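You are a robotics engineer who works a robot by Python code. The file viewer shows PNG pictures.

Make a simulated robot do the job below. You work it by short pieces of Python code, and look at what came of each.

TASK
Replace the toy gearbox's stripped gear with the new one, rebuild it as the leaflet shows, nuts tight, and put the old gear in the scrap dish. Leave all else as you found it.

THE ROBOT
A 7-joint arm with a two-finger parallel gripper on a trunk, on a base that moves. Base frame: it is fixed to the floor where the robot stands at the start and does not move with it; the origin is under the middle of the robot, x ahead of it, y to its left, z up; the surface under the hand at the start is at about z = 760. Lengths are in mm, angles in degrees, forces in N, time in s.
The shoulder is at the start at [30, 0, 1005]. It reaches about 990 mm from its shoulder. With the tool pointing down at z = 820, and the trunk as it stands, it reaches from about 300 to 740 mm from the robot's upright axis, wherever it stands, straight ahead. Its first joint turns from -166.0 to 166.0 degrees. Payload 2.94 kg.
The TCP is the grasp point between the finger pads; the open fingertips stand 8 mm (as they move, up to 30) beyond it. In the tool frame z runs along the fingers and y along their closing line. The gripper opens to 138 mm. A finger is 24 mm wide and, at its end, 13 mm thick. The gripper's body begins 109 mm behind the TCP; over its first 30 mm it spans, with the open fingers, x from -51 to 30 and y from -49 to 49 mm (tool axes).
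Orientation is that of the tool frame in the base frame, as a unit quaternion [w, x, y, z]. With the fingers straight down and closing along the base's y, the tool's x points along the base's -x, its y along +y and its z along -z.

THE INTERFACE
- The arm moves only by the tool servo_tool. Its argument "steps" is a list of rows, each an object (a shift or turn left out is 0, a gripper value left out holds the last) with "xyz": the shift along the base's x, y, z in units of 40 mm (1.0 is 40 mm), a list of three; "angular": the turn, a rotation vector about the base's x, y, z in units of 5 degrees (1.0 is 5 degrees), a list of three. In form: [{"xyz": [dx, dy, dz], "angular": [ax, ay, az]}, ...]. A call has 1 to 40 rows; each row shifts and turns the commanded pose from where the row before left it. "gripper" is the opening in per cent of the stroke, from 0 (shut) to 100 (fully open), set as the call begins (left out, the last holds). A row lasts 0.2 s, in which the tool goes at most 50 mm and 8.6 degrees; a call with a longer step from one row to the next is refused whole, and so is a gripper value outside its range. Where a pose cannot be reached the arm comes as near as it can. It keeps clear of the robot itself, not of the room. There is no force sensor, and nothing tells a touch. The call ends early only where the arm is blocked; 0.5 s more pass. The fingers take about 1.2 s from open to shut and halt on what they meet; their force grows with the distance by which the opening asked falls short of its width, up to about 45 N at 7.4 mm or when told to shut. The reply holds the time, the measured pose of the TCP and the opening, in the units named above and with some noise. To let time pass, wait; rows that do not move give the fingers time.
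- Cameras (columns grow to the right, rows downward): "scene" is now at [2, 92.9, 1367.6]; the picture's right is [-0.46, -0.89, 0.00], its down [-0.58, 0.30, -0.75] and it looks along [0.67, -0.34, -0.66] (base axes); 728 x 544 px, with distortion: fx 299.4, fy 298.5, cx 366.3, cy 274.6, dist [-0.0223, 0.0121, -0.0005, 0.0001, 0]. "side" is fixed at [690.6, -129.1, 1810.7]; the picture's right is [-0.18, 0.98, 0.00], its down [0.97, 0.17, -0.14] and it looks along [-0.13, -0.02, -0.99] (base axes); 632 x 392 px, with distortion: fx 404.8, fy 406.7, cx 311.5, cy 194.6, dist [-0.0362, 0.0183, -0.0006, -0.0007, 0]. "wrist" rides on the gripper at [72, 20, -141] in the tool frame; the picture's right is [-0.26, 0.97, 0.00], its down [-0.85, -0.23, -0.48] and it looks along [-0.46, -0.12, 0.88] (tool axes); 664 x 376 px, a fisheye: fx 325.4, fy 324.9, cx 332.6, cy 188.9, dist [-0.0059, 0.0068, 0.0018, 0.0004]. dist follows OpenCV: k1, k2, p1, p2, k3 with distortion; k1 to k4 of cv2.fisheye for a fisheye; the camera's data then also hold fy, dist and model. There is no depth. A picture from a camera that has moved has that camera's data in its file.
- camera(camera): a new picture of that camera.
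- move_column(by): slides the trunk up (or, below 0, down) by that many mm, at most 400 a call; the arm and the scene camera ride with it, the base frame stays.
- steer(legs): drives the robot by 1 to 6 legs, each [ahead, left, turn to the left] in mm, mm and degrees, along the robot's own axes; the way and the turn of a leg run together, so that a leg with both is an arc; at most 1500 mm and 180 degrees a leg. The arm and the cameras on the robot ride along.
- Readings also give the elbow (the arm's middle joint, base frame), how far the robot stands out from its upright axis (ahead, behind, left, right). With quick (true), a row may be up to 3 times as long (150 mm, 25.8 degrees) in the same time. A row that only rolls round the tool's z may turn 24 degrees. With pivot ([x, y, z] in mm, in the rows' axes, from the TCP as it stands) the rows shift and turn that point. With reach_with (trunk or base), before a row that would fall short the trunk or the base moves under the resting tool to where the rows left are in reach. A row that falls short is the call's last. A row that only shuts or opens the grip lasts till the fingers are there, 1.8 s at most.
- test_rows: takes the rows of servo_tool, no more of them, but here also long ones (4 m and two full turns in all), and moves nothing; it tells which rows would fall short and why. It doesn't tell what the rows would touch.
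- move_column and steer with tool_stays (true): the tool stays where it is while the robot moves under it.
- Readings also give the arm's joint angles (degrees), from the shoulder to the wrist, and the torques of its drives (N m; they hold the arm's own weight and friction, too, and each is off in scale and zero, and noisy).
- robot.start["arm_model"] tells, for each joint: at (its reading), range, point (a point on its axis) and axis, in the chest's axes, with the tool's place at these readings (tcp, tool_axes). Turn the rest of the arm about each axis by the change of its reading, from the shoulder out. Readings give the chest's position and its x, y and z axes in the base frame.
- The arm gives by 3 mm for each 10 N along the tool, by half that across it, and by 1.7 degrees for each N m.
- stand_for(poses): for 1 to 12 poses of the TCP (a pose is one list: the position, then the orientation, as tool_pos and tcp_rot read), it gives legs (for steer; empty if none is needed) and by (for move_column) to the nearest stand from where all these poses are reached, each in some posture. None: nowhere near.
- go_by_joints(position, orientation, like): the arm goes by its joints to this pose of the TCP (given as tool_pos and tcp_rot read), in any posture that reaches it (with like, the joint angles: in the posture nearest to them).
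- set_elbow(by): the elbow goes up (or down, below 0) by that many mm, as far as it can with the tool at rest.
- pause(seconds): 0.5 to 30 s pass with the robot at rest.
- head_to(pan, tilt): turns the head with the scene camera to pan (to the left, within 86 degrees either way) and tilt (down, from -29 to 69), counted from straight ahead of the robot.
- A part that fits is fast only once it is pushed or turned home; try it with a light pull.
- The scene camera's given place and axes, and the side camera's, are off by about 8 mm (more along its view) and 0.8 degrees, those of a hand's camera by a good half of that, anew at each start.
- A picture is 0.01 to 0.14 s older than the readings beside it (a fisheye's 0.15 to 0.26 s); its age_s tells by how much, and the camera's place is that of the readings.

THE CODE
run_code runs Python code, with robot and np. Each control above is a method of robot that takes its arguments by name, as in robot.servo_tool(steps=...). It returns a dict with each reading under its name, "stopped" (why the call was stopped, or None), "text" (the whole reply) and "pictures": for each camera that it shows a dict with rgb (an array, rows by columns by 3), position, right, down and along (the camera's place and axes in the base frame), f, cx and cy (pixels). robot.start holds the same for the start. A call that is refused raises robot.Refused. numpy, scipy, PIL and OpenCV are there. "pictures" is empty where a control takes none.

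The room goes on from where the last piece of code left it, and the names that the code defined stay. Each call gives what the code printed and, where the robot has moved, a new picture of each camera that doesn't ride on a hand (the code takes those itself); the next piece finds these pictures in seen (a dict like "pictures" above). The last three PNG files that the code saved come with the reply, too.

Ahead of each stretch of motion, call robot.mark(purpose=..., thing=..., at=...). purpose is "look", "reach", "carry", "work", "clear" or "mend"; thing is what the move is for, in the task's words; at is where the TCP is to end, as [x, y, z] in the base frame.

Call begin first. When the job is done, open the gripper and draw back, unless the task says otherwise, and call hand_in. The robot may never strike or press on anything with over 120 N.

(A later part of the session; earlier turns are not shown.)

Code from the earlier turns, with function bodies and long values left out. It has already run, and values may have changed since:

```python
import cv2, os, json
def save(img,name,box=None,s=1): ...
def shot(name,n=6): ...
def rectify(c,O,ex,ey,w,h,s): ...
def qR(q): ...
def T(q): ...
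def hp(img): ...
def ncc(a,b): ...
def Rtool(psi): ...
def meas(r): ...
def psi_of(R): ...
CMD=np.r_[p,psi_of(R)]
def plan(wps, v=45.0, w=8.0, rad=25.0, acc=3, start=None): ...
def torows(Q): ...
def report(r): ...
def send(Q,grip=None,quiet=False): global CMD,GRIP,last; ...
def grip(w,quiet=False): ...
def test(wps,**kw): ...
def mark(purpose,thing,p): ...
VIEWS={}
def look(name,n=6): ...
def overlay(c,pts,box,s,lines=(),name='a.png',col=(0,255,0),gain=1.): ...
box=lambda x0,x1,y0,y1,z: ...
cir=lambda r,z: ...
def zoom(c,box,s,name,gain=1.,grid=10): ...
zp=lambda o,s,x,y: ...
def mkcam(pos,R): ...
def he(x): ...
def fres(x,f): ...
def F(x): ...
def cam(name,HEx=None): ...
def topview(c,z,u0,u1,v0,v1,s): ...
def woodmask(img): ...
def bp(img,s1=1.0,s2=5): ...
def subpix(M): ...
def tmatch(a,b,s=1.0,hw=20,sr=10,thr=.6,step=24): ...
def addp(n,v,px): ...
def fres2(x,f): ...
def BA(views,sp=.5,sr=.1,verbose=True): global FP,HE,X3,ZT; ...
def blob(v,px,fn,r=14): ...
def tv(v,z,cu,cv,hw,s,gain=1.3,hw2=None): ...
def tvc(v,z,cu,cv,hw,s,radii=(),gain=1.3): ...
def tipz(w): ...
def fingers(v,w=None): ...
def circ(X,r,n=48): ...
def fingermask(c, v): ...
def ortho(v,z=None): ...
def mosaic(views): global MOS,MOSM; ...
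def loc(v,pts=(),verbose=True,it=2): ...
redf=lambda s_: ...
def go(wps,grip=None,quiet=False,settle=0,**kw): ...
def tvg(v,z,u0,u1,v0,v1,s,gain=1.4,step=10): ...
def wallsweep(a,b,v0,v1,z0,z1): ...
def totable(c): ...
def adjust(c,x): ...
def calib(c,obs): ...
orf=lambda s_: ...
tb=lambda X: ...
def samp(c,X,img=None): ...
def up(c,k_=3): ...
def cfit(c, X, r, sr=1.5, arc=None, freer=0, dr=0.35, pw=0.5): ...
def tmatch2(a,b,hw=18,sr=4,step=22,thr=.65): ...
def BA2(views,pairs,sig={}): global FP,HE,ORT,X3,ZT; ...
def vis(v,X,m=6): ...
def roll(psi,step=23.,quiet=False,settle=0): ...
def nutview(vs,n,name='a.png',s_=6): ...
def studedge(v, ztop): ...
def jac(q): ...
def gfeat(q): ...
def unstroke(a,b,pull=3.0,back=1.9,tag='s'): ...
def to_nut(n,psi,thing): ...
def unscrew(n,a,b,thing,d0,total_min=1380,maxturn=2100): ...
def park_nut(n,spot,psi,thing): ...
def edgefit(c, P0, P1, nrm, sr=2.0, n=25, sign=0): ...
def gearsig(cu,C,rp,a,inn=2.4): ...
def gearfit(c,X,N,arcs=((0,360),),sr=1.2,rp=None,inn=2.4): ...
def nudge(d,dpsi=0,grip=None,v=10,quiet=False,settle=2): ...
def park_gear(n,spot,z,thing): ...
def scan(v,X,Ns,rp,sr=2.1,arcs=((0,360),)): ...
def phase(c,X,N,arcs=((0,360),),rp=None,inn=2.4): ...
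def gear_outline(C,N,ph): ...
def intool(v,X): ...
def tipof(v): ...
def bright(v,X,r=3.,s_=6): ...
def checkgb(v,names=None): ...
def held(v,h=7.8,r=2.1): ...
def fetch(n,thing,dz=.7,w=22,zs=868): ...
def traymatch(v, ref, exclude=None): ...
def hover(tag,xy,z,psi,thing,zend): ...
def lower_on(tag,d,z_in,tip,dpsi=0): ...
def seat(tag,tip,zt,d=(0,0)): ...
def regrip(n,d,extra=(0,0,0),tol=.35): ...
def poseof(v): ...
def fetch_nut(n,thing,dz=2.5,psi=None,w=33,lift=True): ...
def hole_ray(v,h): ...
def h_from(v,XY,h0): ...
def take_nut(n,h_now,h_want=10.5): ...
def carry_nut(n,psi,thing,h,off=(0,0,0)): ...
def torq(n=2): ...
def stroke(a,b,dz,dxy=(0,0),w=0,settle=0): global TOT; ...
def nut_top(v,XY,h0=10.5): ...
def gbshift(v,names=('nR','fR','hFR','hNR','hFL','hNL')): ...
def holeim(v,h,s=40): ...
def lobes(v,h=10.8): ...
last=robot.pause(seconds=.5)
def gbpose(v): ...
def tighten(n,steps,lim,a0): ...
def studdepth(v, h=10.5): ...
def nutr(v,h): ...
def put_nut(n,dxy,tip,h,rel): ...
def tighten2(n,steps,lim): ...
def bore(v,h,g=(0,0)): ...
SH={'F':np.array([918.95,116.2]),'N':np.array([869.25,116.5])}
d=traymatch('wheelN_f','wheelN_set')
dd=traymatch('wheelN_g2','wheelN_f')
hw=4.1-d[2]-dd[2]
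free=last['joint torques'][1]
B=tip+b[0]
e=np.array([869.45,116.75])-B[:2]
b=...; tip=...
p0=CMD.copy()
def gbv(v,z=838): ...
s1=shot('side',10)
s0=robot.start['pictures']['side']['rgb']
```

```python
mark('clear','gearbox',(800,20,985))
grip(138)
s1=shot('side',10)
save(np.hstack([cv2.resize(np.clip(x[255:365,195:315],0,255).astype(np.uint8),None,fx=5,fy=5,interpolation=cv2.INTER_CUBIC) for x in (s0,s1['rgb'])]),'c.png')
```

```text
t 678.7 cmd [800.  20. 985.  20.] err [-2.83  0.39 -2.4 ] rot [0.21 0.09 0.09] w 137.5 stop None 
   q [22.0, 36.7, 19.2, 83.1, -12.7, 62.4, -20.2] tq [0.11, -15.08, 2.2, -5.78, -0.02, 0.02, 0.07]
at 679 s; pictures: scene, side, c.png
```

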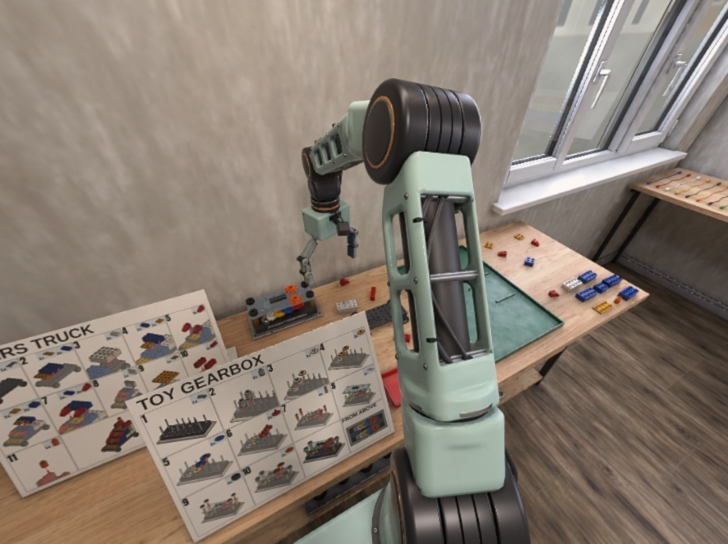

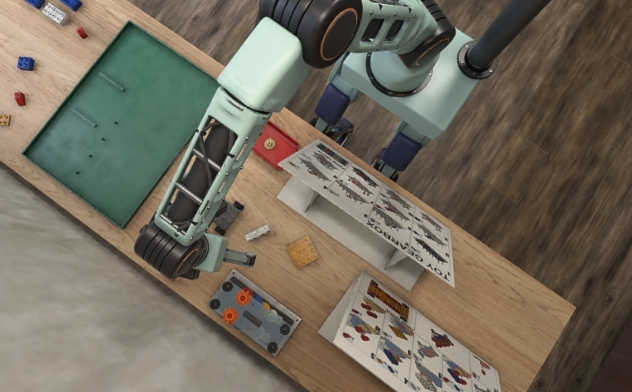

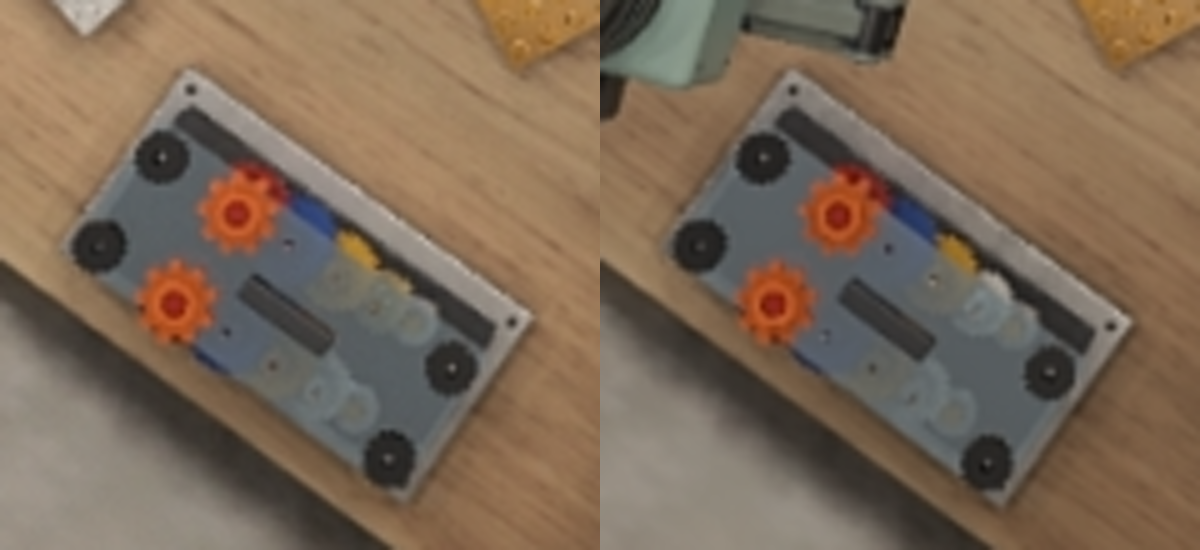

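Request:
hand_in()

```text
Handed in.
```

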